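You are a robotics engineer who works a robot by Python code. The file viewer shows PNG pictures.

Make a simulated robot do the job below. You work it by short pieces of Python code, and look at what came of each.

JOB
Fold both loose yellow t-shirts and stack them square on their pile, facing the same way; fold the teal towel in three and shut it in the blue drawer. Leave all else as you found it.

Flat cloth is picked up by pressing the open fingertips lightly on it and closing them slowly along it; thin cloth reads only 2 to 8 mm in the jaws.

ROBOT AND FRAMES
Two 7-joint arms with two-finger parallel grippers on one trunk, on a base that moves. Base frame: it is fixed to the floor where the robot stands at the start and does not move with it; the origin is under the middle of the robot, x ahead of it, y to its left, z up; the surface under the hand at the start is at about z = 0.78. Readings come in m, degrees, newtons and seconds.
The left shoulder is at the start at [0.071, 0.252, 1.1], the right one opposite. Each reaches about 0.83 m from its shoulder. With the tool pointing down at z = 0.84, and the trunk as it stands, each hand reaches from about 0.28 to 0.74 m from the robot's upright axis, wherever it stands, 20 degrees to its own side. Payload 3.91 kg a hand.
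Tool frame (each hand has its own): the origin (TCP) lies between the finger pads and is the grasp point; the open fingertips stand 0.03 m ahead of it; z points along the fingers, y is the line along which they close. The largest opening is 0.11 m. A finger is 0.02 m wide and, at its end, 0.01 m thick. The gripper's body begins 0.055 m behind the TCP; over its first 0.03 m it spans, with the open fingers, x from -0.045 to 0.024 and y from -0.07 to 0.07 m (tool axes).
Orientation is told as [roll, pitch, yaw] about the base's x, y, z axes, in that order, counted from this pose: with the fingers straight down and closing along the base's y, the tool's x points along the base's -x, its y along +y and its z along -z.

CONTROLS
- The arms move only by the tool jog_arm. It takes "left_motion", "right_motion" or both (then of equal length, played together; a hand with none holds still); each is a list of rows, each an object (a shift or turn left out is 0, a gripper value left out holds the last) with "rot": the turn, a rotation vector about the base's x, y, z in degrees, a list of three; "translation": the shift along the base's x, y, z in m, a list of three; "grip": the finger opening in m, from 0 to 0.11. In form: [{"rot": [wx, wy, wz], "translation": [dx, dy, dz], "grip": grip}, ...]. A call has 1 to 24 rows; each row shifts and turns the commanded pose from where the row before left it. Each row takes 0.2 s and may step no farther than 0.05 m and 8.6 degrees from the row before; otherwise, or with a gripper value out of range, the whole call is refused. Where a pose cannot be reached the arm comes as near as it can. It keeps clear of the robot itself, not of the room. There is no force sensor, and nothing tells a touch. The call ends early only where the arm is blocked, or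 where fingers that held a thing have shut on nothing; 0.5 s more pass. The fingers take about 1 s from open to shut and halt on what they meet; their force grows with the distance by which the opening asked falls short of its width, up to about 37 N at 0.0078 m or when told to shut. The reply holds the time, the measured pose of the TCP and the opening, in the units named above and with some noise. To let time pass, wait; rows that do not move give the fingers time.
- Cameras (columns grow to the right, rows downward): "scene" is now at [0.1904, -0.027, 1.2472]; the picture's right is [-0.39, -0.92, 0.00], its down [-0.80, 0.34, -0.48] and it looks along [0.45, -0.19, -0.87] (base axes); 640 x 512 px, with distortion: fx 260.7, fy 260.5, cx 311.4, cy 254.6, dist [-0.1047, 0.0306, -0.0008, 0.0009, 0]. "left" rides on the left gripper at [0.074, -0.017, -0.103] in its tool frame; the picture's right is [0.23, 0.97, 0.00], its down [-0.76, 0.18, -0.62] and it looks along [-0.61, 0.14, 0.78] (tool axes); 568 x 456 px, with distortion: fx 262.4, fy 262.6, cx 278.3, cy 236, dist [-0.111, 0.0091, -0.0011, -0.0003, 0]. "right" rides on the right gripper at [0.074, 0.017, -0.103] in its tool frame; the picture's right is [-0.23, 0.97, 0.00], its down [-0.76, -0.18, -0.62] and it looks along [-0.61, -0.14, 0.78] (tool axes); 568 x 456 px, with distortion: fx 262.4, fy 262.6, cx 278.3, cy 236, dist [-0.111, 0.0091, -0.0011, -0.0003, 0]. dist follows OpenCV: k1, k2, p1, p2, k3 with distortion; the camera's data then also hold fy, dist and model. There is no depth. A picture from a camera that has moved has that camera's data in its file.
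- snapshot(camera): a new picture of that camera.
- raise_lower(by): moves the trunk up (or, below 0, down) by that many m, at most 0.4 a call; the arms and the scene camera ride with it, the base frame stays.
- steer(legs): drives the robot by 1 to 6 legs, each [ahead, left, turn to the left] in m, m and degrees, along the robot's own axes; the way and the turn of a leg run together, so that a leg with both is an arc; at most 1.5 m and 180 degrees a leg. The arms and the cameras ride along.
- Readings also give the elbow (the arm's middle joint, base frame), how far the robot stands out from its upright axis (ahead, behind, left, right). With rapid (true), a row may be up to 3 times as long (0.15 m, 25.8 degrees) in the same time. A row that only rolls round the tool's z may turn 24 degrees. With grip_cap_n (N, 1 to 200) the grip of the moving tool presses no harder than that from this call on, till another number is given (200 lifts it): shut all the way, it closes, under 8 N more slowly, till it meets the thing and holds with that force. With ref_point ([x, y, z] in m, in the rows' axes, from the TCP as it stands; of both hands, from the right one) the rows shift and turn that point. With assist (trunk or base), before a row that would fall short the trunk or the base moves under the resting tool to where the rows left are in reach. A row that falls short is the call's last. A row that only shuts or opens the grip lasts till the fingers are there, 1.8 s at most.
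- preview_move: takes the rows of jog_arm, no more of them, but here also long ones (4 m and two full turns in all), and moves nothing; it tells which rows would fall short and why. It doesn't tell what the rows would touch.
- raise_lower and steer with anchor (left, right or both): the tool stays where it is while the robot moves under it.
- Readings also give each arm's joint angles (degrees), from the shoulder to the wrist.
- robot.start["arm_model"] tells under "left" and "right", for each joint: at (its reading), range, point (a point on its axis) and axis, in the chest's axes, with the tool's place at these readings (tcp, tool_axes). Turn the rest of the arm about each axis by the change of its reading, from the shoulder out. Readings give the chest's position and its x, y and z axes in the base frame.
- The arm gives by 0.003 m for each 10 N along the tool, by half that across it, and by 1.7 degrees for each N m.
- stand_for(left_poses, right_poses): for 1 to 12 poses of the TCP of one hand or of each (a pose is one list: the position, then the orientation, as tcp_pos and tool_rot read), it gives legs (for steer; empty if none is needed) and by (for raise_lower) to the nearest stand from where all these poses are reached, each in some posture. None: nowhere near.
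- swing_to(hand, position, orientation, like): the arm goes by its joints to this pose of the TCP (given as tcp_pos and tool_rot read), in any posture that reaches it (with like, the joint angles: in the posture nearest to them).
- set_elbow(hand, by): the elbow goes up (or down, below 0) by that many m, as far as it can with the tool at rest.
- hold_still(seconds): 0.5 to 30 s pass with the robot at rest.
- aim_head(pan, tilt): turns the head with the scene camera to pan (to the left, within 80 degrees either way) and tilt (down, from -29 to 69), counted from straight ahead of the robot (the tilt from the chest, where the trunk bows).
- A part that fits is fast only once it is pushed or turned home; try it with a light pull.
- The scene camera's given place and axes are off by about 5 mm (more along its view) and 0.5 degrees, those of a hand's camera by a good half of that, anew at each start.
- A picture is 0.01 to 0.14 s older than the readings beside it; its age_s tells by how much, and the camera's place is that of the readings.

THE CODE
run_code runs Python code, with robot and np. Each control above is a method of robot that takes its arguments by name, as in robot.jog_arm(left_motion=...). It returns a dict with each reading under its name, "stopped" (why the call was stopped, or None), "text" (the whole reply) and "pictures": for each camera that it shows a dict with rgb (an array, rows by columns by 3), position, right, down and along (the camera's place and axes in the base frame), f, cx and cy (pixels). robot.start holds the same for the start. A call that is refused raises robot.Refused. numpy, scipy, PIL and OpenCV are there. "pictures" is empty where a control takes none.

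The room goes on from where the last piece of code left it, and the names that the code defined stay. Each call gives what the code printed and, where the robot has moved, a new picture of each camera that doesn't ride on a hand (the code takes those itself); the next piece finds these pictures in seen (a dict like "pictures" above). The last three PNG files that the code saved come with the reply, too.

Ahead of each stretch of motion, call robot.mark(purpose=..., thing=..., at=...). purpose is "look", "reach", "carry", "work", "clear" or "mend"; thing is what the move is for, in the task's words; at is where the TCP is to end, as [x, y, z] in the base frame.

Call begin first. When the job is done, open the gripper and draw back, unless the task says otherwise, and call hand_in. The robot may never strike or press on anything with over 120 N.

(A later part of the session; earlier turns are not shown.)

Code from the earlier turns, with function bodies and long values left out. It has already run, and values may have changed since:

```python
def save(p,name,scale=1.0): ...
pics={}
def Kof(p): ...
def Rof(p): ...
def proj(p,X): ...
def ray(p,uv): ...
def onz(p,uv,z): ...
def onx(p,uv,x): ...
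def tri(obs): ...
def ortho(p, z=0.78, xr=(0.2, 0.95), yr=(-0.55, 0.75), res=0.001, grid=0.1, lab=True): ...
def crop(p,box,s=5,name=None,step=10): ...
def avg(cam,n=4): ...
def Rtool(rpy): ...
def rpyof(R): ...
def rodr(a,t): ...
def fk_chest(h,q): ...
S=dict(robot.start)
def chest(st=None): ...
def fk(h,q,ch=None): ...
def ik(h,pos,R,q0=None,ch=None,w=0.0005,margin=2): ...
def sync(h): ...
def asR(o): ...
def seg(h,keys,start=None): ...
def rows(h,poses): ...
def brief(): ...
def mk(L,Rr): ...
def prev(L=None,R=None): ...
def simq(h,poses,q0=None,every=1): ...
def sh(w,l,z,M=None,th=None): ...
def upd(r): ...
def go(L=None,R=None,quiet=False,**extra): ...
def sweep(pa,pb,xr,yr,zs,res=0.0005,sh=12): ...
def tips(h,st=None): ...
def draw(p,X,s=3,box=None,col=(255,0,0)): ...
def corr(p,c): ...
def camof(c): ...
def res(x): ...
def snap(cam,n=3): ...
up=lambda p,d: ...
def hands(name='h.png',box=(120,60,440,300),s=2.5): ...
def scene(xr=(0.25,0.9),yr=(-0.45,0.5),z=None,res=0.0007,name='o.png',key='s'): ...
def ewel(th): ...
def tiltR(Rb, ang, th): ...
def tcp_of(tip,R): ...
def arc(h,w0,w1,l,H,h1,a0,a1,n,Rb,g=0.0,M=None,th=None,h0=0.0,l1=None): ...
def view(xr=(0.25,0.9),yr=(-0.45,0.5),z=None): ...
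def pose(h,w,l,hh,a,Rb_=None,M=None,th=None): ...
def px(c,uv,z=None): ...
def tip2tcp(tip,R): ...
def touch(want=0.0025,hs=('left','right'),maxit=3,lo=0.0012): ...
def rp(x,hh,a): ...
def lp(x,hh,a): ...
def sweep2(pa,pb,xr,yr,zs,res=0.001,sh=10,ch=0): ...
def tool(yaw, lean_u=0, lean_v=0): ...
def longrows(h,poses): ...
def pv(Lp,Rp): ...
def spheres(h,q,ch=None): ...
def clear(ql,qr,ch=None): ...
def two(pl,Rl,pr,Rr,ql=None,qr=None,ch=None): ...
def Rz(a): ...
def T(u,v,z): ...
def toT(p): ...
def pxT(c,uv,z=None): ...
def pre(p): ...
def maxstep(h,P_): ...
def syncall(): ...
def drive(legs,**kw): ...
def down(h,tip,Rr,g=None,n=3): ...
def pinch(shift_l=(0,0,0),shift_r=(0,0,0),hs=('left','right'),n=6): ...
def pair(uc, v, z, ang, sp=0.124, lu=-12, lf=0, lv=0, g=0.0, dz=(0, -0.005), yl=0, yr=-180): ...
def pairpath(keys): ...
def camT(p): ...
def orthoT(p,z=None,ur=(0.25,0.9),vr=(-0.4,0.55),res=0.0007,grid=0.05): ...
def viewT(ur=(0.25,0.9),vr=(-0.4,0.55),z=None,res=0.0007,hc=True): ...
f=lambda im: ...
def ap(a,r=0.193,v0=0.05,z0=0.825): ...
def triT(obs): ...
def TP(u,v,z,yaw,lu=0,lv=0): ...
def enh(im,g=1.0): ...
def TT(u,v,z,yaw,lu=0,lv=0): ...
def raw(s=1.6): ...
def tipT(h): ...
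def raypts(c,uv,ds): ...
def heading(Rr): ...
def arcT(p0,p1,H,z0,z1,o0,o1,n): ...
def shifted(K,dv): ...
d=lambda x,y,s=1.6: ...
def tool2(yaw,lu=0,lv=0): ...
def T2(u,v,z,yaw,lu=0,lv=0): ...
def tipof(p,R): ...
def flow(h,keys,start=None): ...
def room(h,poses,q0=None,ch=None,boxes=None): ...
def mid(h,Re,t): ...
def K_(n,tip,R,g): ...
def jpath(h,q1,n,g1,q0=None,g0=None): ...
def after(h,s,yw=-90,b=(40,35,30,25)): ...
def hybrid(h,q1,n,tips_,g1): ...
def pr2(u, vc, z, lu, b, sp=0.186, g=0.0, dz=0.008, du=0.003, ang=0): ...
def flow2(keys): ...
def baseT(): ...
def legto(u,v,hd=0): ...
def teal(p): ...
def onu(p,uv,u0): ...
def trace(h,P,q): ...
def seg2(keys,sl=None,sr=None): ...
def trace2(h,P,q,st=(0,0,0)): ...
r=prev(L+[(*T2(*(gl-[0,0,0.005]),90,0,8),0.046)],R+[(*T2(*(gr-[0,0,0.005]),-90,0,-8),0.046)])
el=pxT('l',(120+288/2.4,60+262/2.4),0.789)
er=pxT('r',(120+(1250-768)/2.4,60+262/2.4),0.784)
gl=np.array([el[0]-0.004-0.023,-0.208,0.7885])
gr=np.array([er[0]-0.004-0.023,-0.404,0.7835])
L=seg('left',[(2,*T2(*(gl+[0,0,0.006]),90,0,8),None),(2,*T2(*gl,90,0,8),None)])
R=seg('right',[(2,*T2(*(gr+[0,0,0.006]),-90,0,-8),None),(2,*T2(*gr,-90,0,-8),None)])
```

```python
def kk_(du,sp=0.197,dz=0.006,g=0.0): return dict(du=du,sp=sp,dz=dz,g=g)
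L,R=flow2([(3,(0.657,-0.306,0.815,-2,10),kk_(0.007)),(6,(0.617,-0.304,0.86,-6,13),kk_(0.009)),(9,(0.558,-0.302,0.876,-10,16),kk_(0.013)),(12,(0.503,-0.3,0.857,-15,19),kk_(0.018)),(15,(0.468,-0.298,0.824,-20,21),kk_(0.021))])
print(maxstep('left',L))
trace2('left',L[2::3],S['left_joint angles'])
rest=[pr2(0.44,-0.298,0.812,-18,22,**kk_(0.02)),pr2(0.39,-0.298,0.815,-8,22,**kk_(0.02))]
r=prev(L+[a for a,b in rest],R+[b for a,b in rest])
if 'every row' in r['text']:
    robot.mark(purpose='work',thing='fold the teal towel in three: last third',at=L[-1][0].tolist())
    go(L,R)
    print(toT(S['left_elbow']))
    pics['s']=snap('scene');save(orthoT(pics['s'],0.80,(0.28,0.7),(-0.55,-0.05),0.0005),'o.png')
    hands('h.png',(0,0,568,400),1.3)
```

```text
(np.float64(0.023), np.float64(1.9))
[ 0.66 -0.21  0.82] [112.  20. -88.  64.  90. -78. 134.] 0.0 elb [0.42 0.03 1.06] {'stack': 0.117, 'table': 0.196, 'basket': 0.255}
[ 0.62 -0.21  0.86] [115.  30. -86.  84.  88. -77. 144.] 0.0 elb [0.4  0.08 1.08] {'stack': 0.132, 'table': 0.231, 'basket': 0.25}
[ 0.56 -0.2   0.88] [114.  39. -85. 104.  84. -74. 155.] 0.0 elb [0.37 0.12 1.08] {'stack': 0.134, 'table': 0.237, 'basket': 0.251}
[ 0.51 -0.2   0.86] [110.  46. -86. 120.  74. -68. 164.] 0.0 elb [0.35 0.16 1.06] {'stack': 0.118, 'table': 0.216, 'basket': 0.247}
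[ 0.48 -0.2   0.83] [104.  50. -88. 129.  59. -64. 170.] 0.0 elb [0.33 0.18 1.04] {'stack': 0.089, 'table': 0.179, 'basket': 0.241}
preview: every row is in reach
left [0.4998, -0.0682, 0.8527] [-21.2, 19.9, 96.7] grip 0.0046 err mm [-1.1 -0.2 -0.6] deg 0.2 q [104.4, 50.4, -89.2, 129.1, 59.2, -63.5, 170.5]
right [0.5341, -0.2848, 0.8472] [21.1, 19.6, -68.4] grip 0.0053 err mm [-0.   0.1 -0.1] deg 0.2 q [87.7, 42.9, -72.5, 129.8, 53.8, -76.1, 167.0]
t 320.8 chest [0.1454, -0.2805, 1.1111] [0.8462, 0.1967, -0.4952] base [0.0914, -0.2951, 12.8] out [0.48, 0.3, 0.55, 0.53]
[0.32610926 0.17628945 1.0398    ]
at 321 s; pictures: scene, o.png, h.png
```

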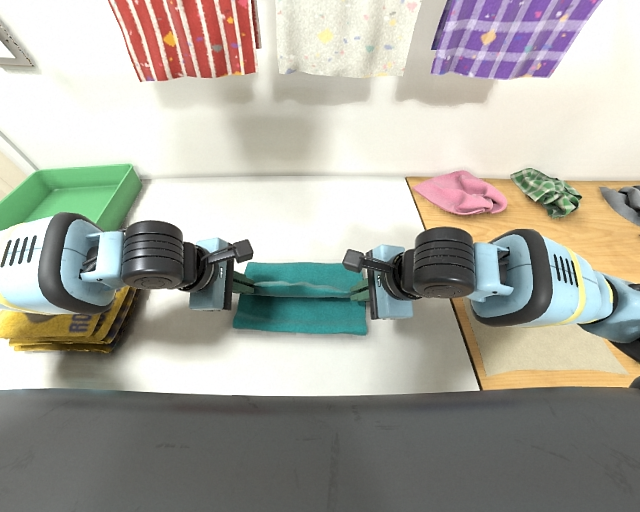

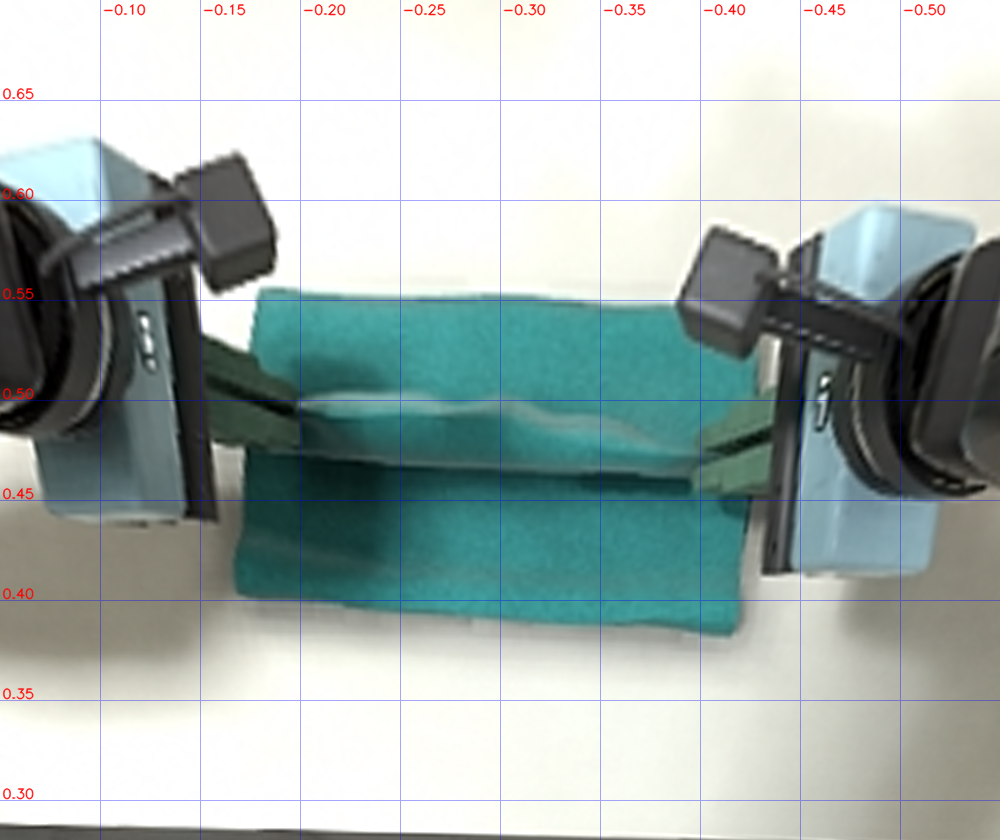

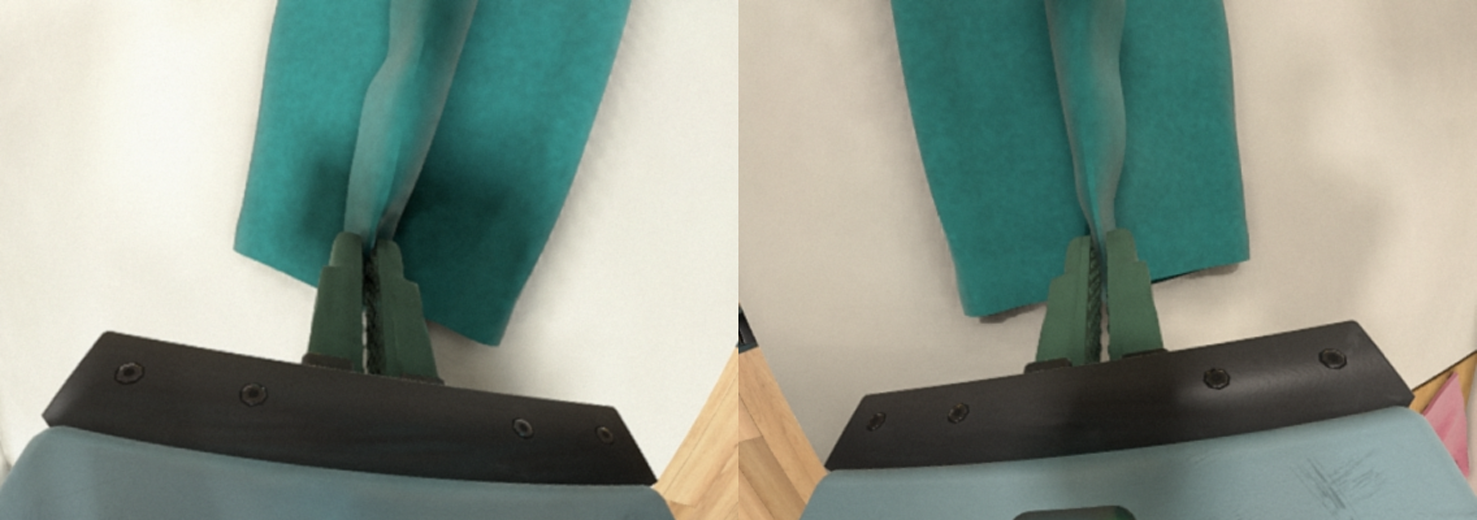

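```python
La,Ra=seg2([(3,(0.457,-0.298,0.809,-22,21),kk_(0.026))])
Lb,Rb_=seg2([(3,(0.452,-0.298,0.81,-16,20),kk_(0.026,g=0.022)),(1,(0.45,-0.298,0.81,-15,20),kk_(0.026,g=0.022))],La[-1],Ra[-1])
r=prev(La+Lb,Ra+Rb_)
if 'every row' in r['text']:
    go(La,Ra)
    hands('h0.png',(150,90,430,300),2.7)
    robot.mark(purpose='clear',thing='teal towel, last third',at=Lb[-1][0].tolist())
    go(Lb,Rb_)
    print(toT(S['left_elbow']))
    pics['s']=snap('scene');save(orthoT(pics['s'],0.80,(0.28,0.7),(-0.55,-0.05),0.0005),'o.png')
    hands('h.png',(120,40,460,300),2.25)
```

```text
preview: every row is in reach
left [0.4921, -0.0705, 0.8376] [-23.5, 19.7, 96.0] grip 0.0046 err mm [ 0.3 -0.2 -0.4] deg 0.3 q [100.3, 50.8, -88.8, 130.9, 52.6, -63.5, 172.3]
right [0.52, -0.2877, 0.8322] [23.4, 19.4, -67.7] grip 0.0053 err mm [-0.2  0.8  0.2] deg 0.1 q [80.8, 42.8, -69.9, 132.6, 46.8, -77.7, 166.7]
t 322.2 chest [0.1454, -0.2804, 1.1108] [0.8461, 0.1966, -0.4955] base [0.0913, -0.2951, 12.8] out [0.48, 0.3, 0.56, 0.53]
left [0.4875, -0.0722, 0.8401] [-15.9, 19.2, 98.9] grip 0.0216 err mm [-0.7 -0.5 -0.1] deg 0.1 q [102.2, 49.3, -87.9, 128.3, 62.7, -66.2, 170.1]
right [0.5157, -0.2887, 0.8343] [16.1, 19.3, -70.1] grip 0.0221 err mm [-0.7  0.2  0.1] deg 0.3 q [80.8, 40.9, -66.7, 130.1, 55.0, -81.8, 165.3]
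t 323.5 chest [0.1451, -0.2805, 1.111] [0.8462, 0.1967, -0.4952] base [0.0913, -0.2951, 12.8] out [0.48, 0.3, 0.55, 0.52]
[0.32730987 0.17206588 1.03      ]
at 324 s; pictures: scene, h0.png, o.png, h.png
```

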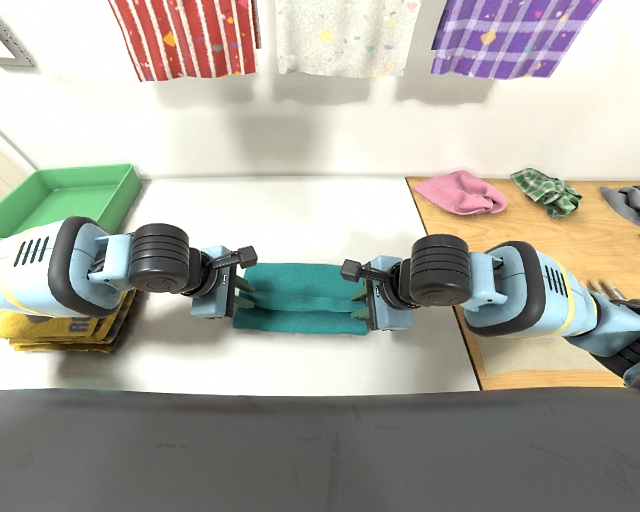

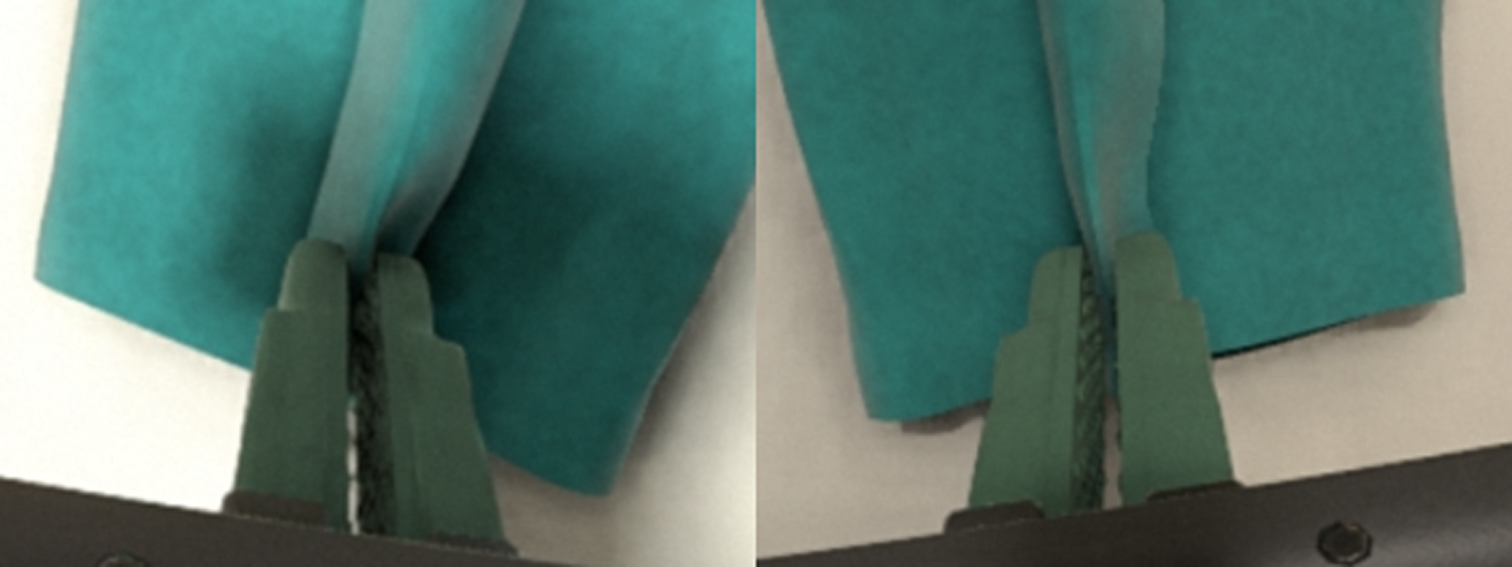

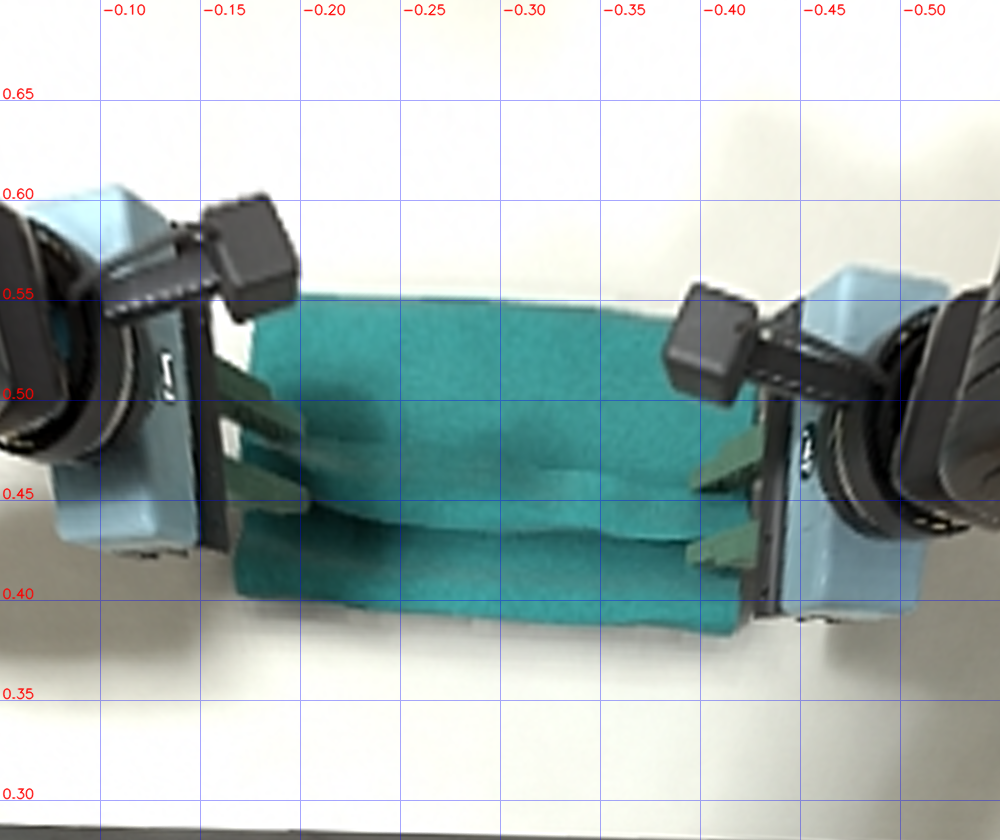

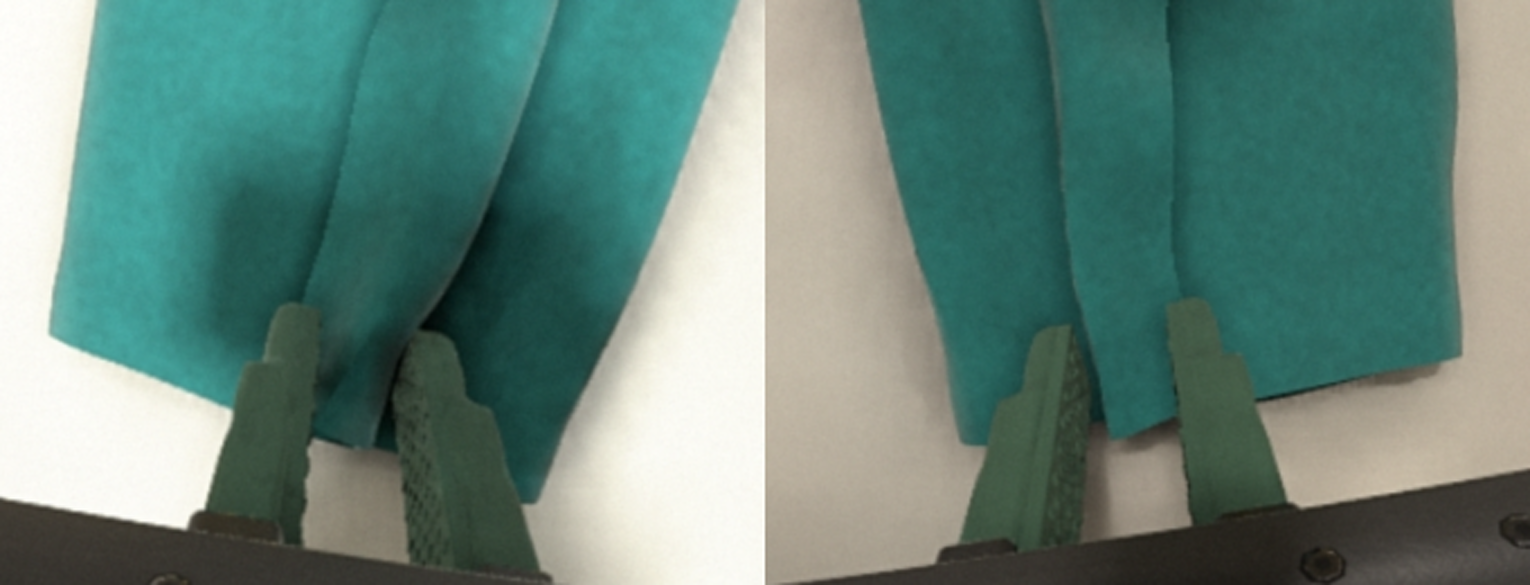

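```python
f_=2.25
for nm,c,uv,z in (('L free','l',(310,290),0.802),('L free in','l',(350,110),0.802),('L loop in','l',(525,100),0.802),('R free','r',(1173-765,270),0.797),('R free in','r',(1171-765,110),0.797),('R loop in','r',(1058-765,110),0.797)):
    print(nm,pxT(c,(120+uv[0]/f_,40+uv[1]/f_),z))
def far(h,u,v,z,lu,b,g):
    # pose with the far fingertip's end (mid thickness) at u,v,z
    yw,s=(90,1) if h=='left' else (-90,-1)
    Rt=tool2(yw,lu,s*b); y=Rt[:,1]*np.sign(Rt[0,1])
    c=np.array([u,v,z])-y*(g/2+0.004)
    return (*T2(*c,yw,lu,s*b),g)
zl,zr=0.802,0.7965   # centre of the tip's end; lowest corner is ~2.5 mm lower
La=seg('left',[(4,*far('left',0.478,-0.214,zl+0.009,10,14,0.036)),(2,*far('left',0.476,-0.214,zl,12,14,0.036))])
Ra=seg('right',[(4,*far('right',0.462,-0.381,zr+0.009,10,14,0.036)),(2,*far('right',0.46,-0.381,zr,12,14,0.036))])
Lb=seg('left',[(4,*far('left',0.446,-0.213,zl+0.001,12,14,0.036)),(4,*far('left',0.414,-0.212,zl+0.006,12,14,0.036))],La[-1])
Rb_=seg('right',[(4,*far('right',0.43,-0.38,zr+0.001,12,14,0.036)),(4,*far('right',0.398,-0.379,zr+0.006,12,14,0.036))],Ra[-1])
print(maxstep('left',La+Lb))
trace2('left',(La+Lb)[3::3]+[Lb[-1]],S['left_joint angles'])
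r=prev(La+Lb,Ra+Rb_)
```

```text
L free [ 0.4803 -0.2113  0.802 ]
L free in [ 0.4792 -0.2572  0.802 ]
L loop in [ 0.4379 -0.2675  0.802 ]
R free [ 0.4546 -0.3801  0.797 ]
R free in [ 0.4619 -0.3411  0.797 ]
R loop in [ 0.4339 -0.3363  0.797 ]
(np.float64(0.008), np.float64(6.4))
[ 0.46 -0.21  0.81] [104.  38. -84. 109.  91. -80. 162.] 0.0 elb [0.37 0.12 1.03] {'stack': 0.086, 'table': 0.18, 'basket': 0.224}
[ 0.45 -0.21  0.81] [103.  38. -84. 109.  92. -80. 162.] 0.0 elb [0.37 0.12 1.02] {'stack': 0.081, 'table': 0.172, 'basket': 0.222}
[ 0.42 -0.21  0.81] [103.  40. -85. 114.  91. -80. 165.] 0.0 elb [0.36 0.13 1.02] {'stack': 0.08, 'table': 0.172, 'basket': 0.223}
[ 0.4  -0.21  0.81] [102.  41. -85. 120.  90. -79. 169.] 0.0 elb [0.36 0.14 1.02] {'stack': 0.081, 'table': 0.175, 'basket': 0.226}
[ 0.39 -0.21  0.81] [102.  42. -85. 121.  90. -79. 170.] 0.0 elb [0.35 0.14 1.02] {'stack': 0.081, 'table': 0.176, 'basket': 0.226}
preview: every row is in reach
at 324 s; pictures: scene
```

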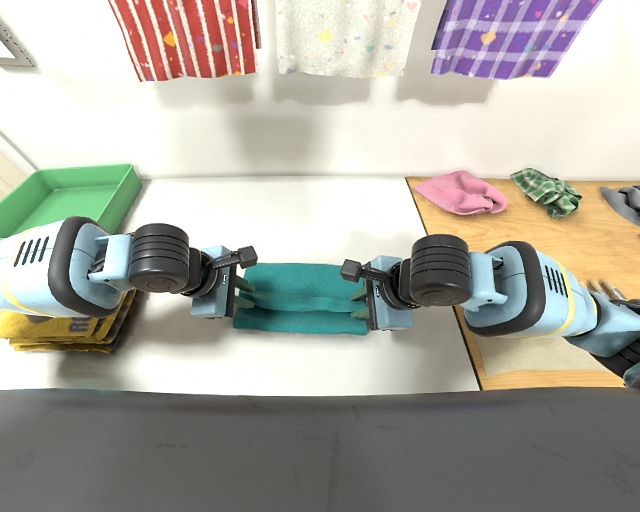

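```python
La=seg('left',[(4,*far('left',0.482,-0.214,zl+0.009,10,14,0.036)),(2,*far('left',0.481,-0.214,zl,12,14,0.036))])
Ra=seg('right',[(4,*far('right',0.459,-0.381,zr+0.009,10,14,0.036)),(2,*far('right',0.458,-0.381,zr,12,14,0.036))])
Lb=seg('left',[(4,*far('left',0.452,-0.213,zl+0.001,12,14,0.036))],La[-1])
Rb_=seg('right',[(4,*far('right',0.432,-0.38,zr+0.001,12,14,0.036))],Ra[-1])
robot.mark(purpose='work',thing='teal towel: smooth the doubled hem flat',at=Lb[-1][0].tolist())
go(La+Lb,Ra+Rb_)
pics['s']=snap('scene');save(orthoT(pics['s'],0.80,(0.28,0.7),(-0.55,-0.05),0.0005),'o.png')
hands('h.png',(120,40,460,300),2.25)
```

```text
left [0.4729, -0.0921, 0.8355] [12.1, 13.6, 107.3] grip 0.0355 err mm [-0.8  0.3 -0.5] deg 0.3 q [104.6, 39.8, -86.8, 113.4, 91.8, -78.2, 164.5]
right [0.4982, -0.2734, 0.83] [-12.3, 13.7, -78.7] grip 0.0362 err mm [-0.6 -0.2 -0.5] deg 0.1 q [85.9, 30.7, -66.4, 113.7, 80.3, -94.6, 166.5]
t 326.0 chest [0.1455, -0.2805, 1.1104] [0.8459, 0.1966, -0.4958] base [0.0913, -0.2951, 12.8] out [0.51, 0.3, 0.51, 0.47]
at 326 s; pictures: scene, o.png, h.png
```

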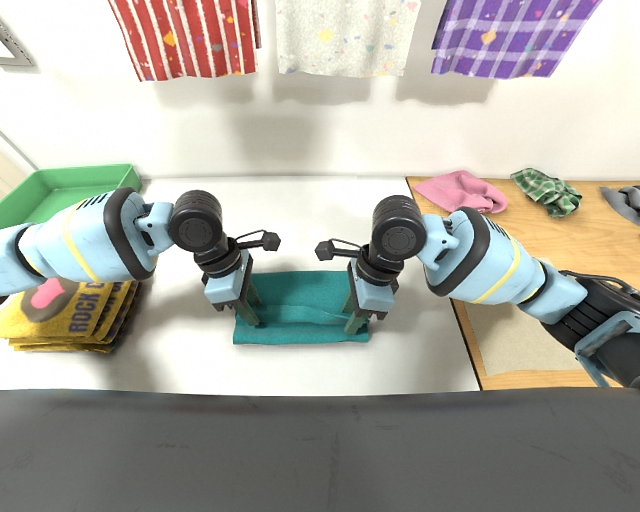

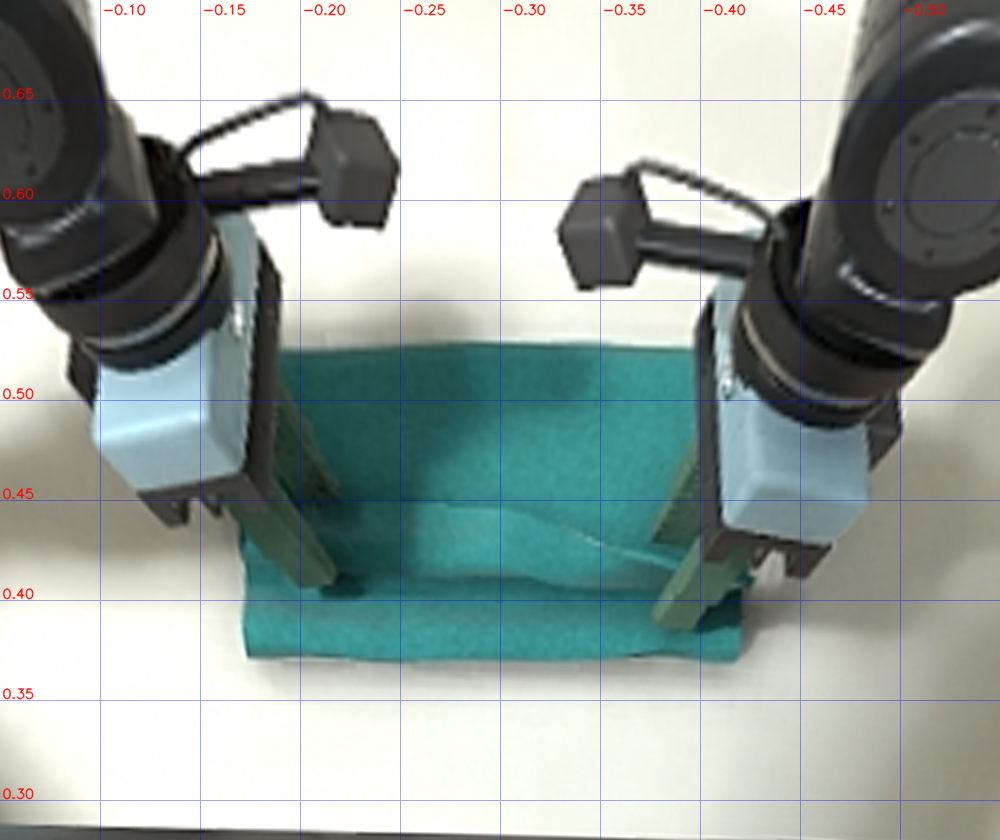

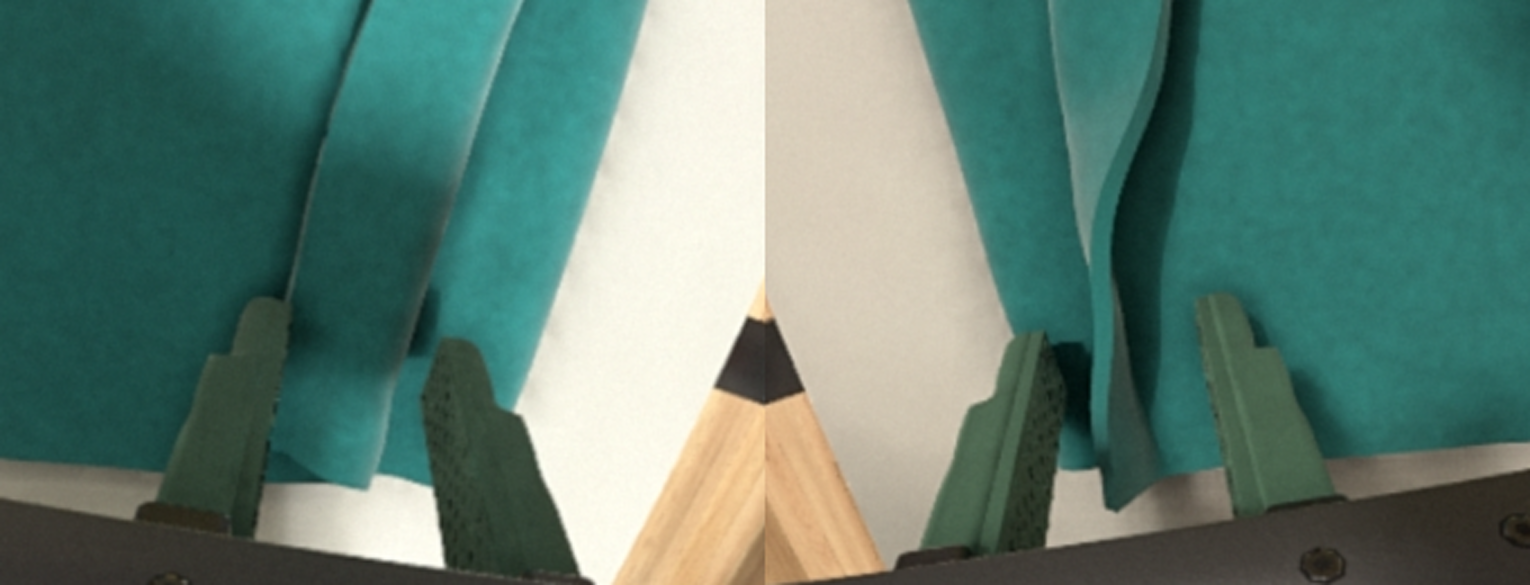

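```python
Lb=seg('left',[(1,*far('left',0.451,-0.213,0.8075,12,14,0.036)),(4,*far('left',0.425,-0.213,0.808,13,14,0.036))])
Rb_=seg('right',[(1,*far('right',0.428,-0.38,0.801,12,14,0.036)),(4,*far('right',0.40,-0.378,0.803,13,14,0.036))])
r=prev(Lb,Rb_)
if 'every row' in r['text']:
    go(Lb,Rb_)
    pics['s']=snap('scene');save(orthoT(pics['s'],0.80,(0.28,0.7),(-0.55,-0.05),0.0005),'o.png')
    hands('h.png',(120,40,460,300),2.25)
```

```text
preview: every row is in reach
left [0.4476, -0.0989, 0.8411] [13.4, 13.5, 107.6] grip 0.0355 err mm [-0.5 -0.  -0.2] deg 0.2 q [104.9, 41.0, -87.6, 118.3, 92.3, -77.8, 168.3]
right [0.467, -0.279, 0.8364] [-13.3, 13.7, -79.0] grip 0.0362 err mm [-0.9  0.   0.1] deg 0.1 q [84.5, 31.5, -66.4, 119.6, 80.8, -95.3, 171.7]
t 327.4 chest [0.145, -0.2808, 1.1114] [0.8464, 0.1967, -0.4948] base [0.0913, -0.2951, 12.8] out [0.48, 0.3, 0.51, 0.48]
at 327 s; pictures: scene, o.png, h.png
```

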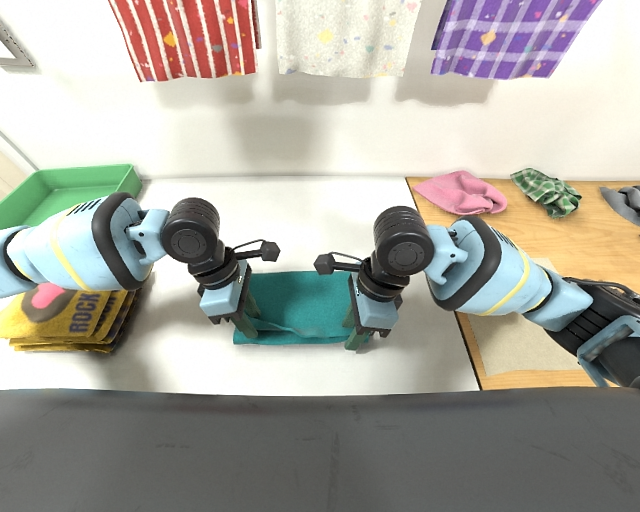

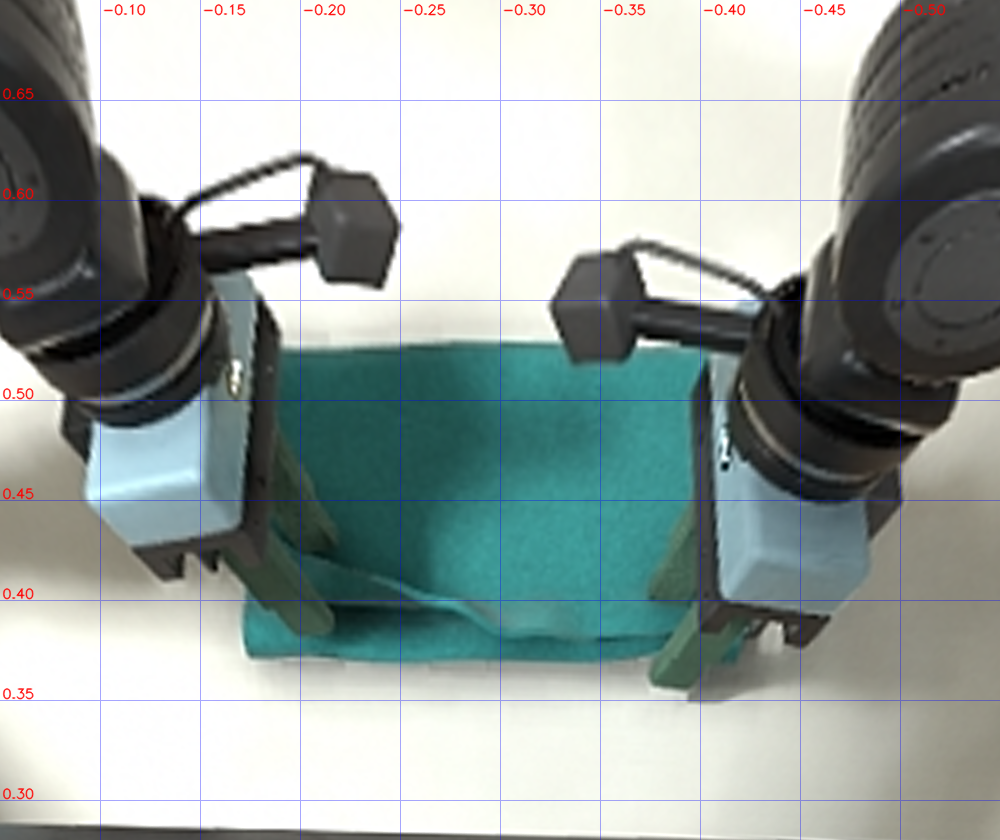

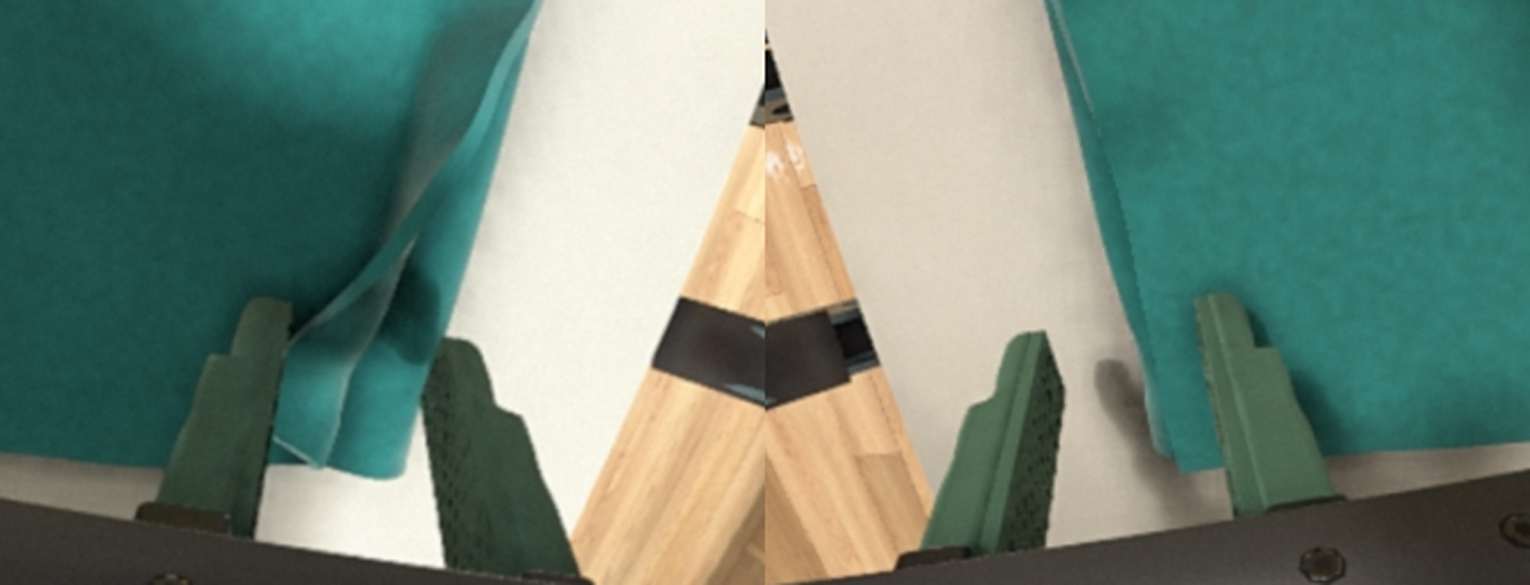

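```python
Lb=seg('left',[(4,*far('left',0.398,-0.21,0.811,16,15,0.036)),(3,*far('left',0.392,-0.205,0.85,14,20,0.036))])
Rb_=seg('right',[(4,*far('right',0.40,-0.379,0.822,13,15,0.036)),(3,*far('right',0.402,-0.385,0.85,12,20,0.036))])
trace2('left',Lb[1::2]+[Lb[-1]],S['left_joint angles'])
r=prev(Lb,Rb_)
if 'every row' in r['text']:
    go(Lb,Rb_)
    pics['s']=snap('scene');save(orthoT(pics['s'],0.80,(0.28,0.7),(-0.55,-0.05),0.0005),'o.png')
    hands('h.png',(0,0,568,400),1.3)
```

```text
[ 0.39 -0.21  0.81] [105.  42. -87. 120.  94. -78. 169.] 0.0 elb [0.36 0.14 1.03] {'stack': 0.09, 'table': 0.179, 'basket': 0.23}
[ 0.38 -0.21  0.82] [104.  43. -87. 122.  95. -77. 170.] 0.0 elb [0.35 0.14 1.03] {'stack': 0.089, 'table': 0.178, 'basket': 0.232}
[ 0.37 -0.21  0.84] [105.  46. -85. 126.  97. -76. 170.] 0.0 elb [0.34 0.16 1.04] {'stack': 0.099, 'table': 0.198, 'basket': 0.243}
[ 0.37 -0.2   0.86] [106.  48. -83. 127.  98. -75. 170.] 0.0 elb [0.34 0.17 1.05] {'stack': 0.104, 'table': 0.206, 'basket': 0.249}
preview: every row is in reach
left [0.4133, -0.0955, 0.8824] [14.9, 19.3, 109.3] grip 0.0355 err mm [-0.4  0.7 -0.3] deg 0.1 q [105.2, 48.1, -82.5, 127.6, 97.4, -75.9, 170.6]
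right [0.4706, -0.2885, 0.8824] [-12.8, 19.4, -79.9] grip 0.0362 err mm [-0.9 -0.1  0.3] deg 0.3 q [84.7, 34.5, -58.7, 123.6, 86.2, -95.4, 171.9]
t 329.3 chest [0.145, -0.2806, 1.1111] [0.8463, 0.1966, -0.4951] base [0.0913, -0.2951, 12.8] out [0.46, 0.3, 0.55, 0.5]
at 329 s; pictures: scene, o.png, h.png
```

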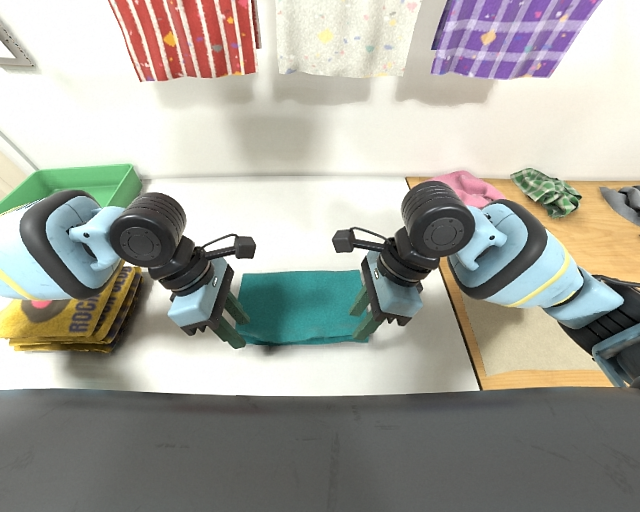

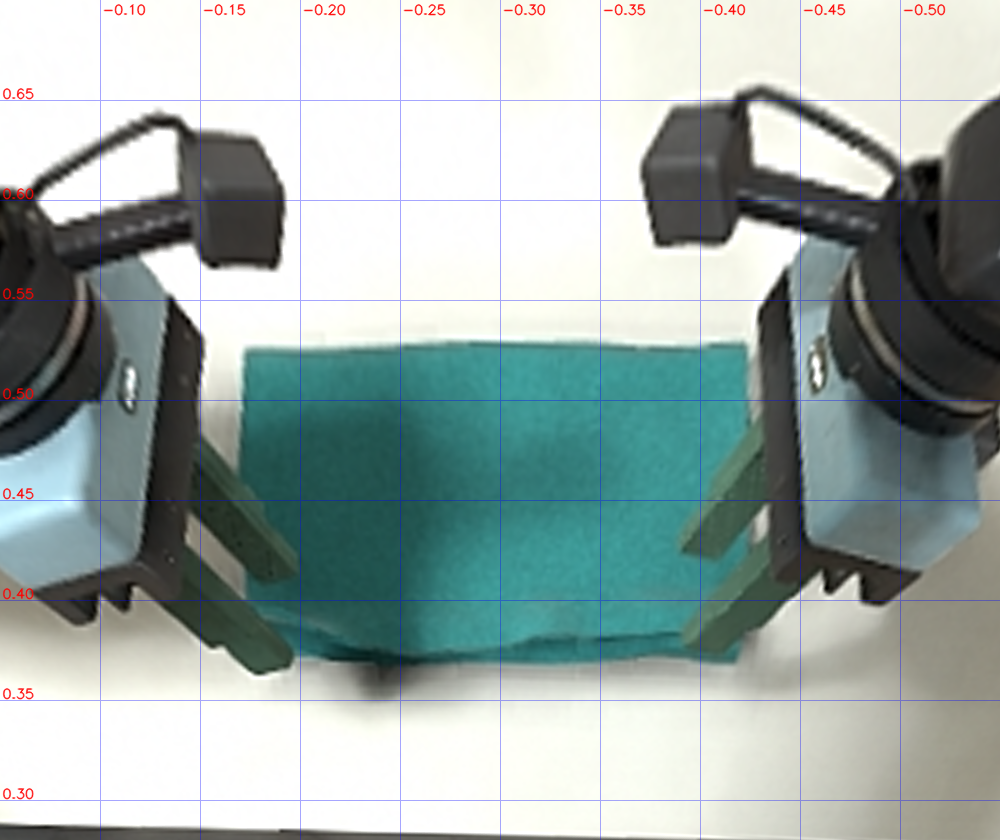

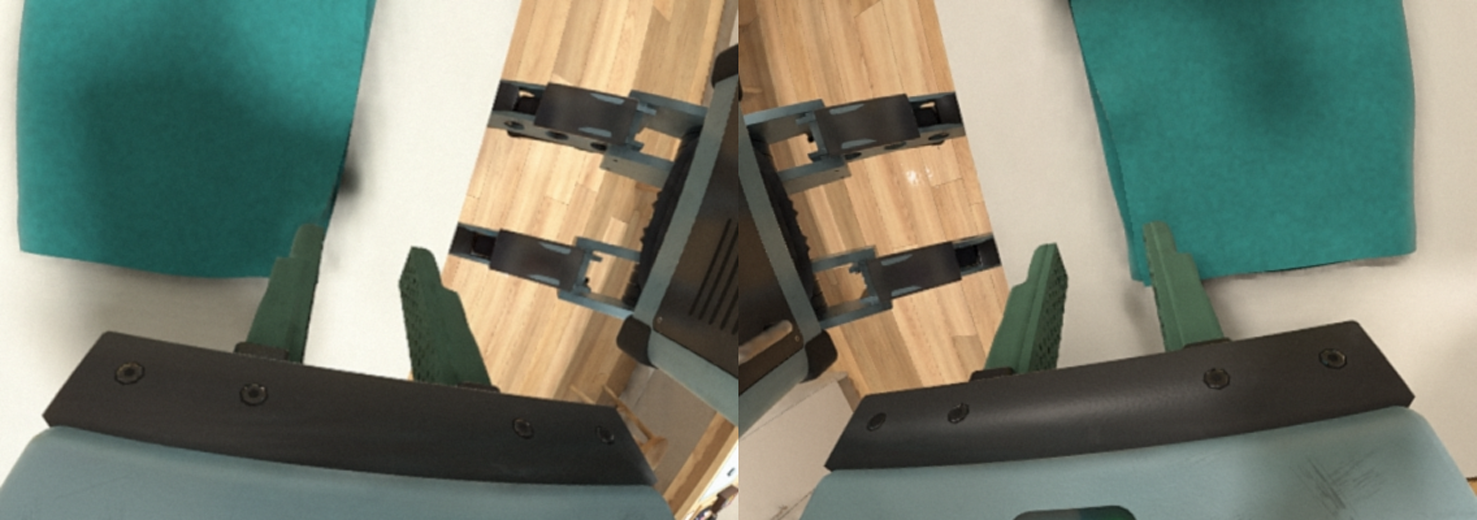

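```python
pics['fold_s']=pics['s']
b=baseT();print(b)
for bu,bv,lu_,be in ((-0.44,-0.27,-55,30),(-0.42,-0.25,-50,35),(-0.40,-0.25,-50,35)):
    du_,dv_=b[0]-bu,b[1]-bv
    Hs=[(0.241-0.05,0.70),(0.25,0.663),(0.15,0.663),(0.05,0.663),(0.0,0.663),(-0.05,0.663)]
    P=[(*T2(u+du_,-0.265+dv_,z,-90,lu_,-be),0.036) for u,z in Hs]
    Lp_=[(*T2(0.40+b[0],0.20+b[1],0.90,90,0,20),0.046)]*len(P)
    print(bu,bv,lu_,be);r=prev(Lp_,P)
    q=S['right_joint angles']
    for p,Rr,g in P:
        q,e,a=ik('right',p,Rr,q);print('   ',q.round(0),round(e,3))
```

```text
[ 0.01612015 -0.30847989 -1.4       ]
-0.44 -0.27 -55 30
preview: every row is in reach
    [ 68.  19. -66.  82.  10. -31. 148.] 0.0
    [ 76.  11. -72.  58.  17. -16. 145.] 0.0
    [ 60.  19. -64.  85.   1. -30. 150.] 0.0
    [ 46.  24. -62. 103. -11. -37. 153.] 0.0
    [ 39.  26. -62. 109. -18. -40. 154.] 0.0
    [ 32.  27. -62. 115. -25. -42. 156.] 0.0
-0.42 -0.25 -50 35
preview: every row is in reach
    [ 69.  25. -67.  87.  26. -28. 138.] 0.0
    [ 79.  18. -79.  64.  41. -13. 133.] 0.0
    [ 61.  25. -65.  89.  18. -27. 141.] 0.0
    [ 45.  29. -60. 107.   3. -34. 145.] 0.0
    [ 37.  31. -58. 113.  -4. -36. 146.] 0.0
    [ 28.  32. -58. 119. -11. -37. 148.] 0.0
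-0.4 -0.25 -50 35
preview: every row is in reach
    [ 66.  26. -66.  91.  22. -30. 141.] 0.0
    [ 75.  20. -75.  70.  34. -17. 136.] 0.0
    [ 58.  26. -64.  93.  14. -28. 142.] 0.0
    [ 42.  30. -59. 110.   0. -35. 146.] 0.0
    [ 34.  31. -58. 116.  -7. -36. 147.] 0.0
    [ 25.  32. -58. 121. -15. -37. 149.] 0.0
at 329 s; pictures: scene
```

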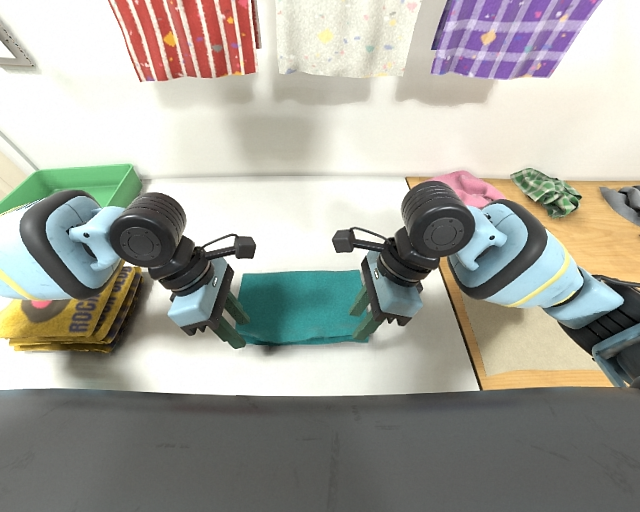

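```python
robot.mark(purpose='reach',thing='blue drawer handle',at=T2(0.25,-0.265,0.663,-90,-52,-33)[0].tolist())
drive([legto(-0.40,-0.275,0)]);print(baseT())
pics['s']=snap('scene');save(pics['s'],'s.png',1.8)
hands('h.png',(0,0,568,456),1.3)
```

```text
left [-0.0147, -0.1682, 0.8825] [15.0, 19.3, 110.8] grip 0.0355 err mm [0. 0. 0.] deg 0.0 q [105.2, 48.0, -82.6, 127.5, 97.5, -75.9, 170.6]
right [0.048, -0.3587, 0.8819] [-12.8, 19.4, -78.4] grip 0.0362 err mm [0. 0. 0.] deg 0.0 q [84.6, 34.4, -58.8, 123.6, 86.1, -95.3, 171.9]
t 332.2 chest [-0.2779, -0.3594, 1.111] [0.841, 0.2186, -0.4948] base [-0.3291, -0.3716, 14.7] out [0.46, 0.3, 0.55, 0.5]
[-0.41020069 -0.27951523  0.5       ]
at 332 s; pictures: scene, s.png, h.png
```

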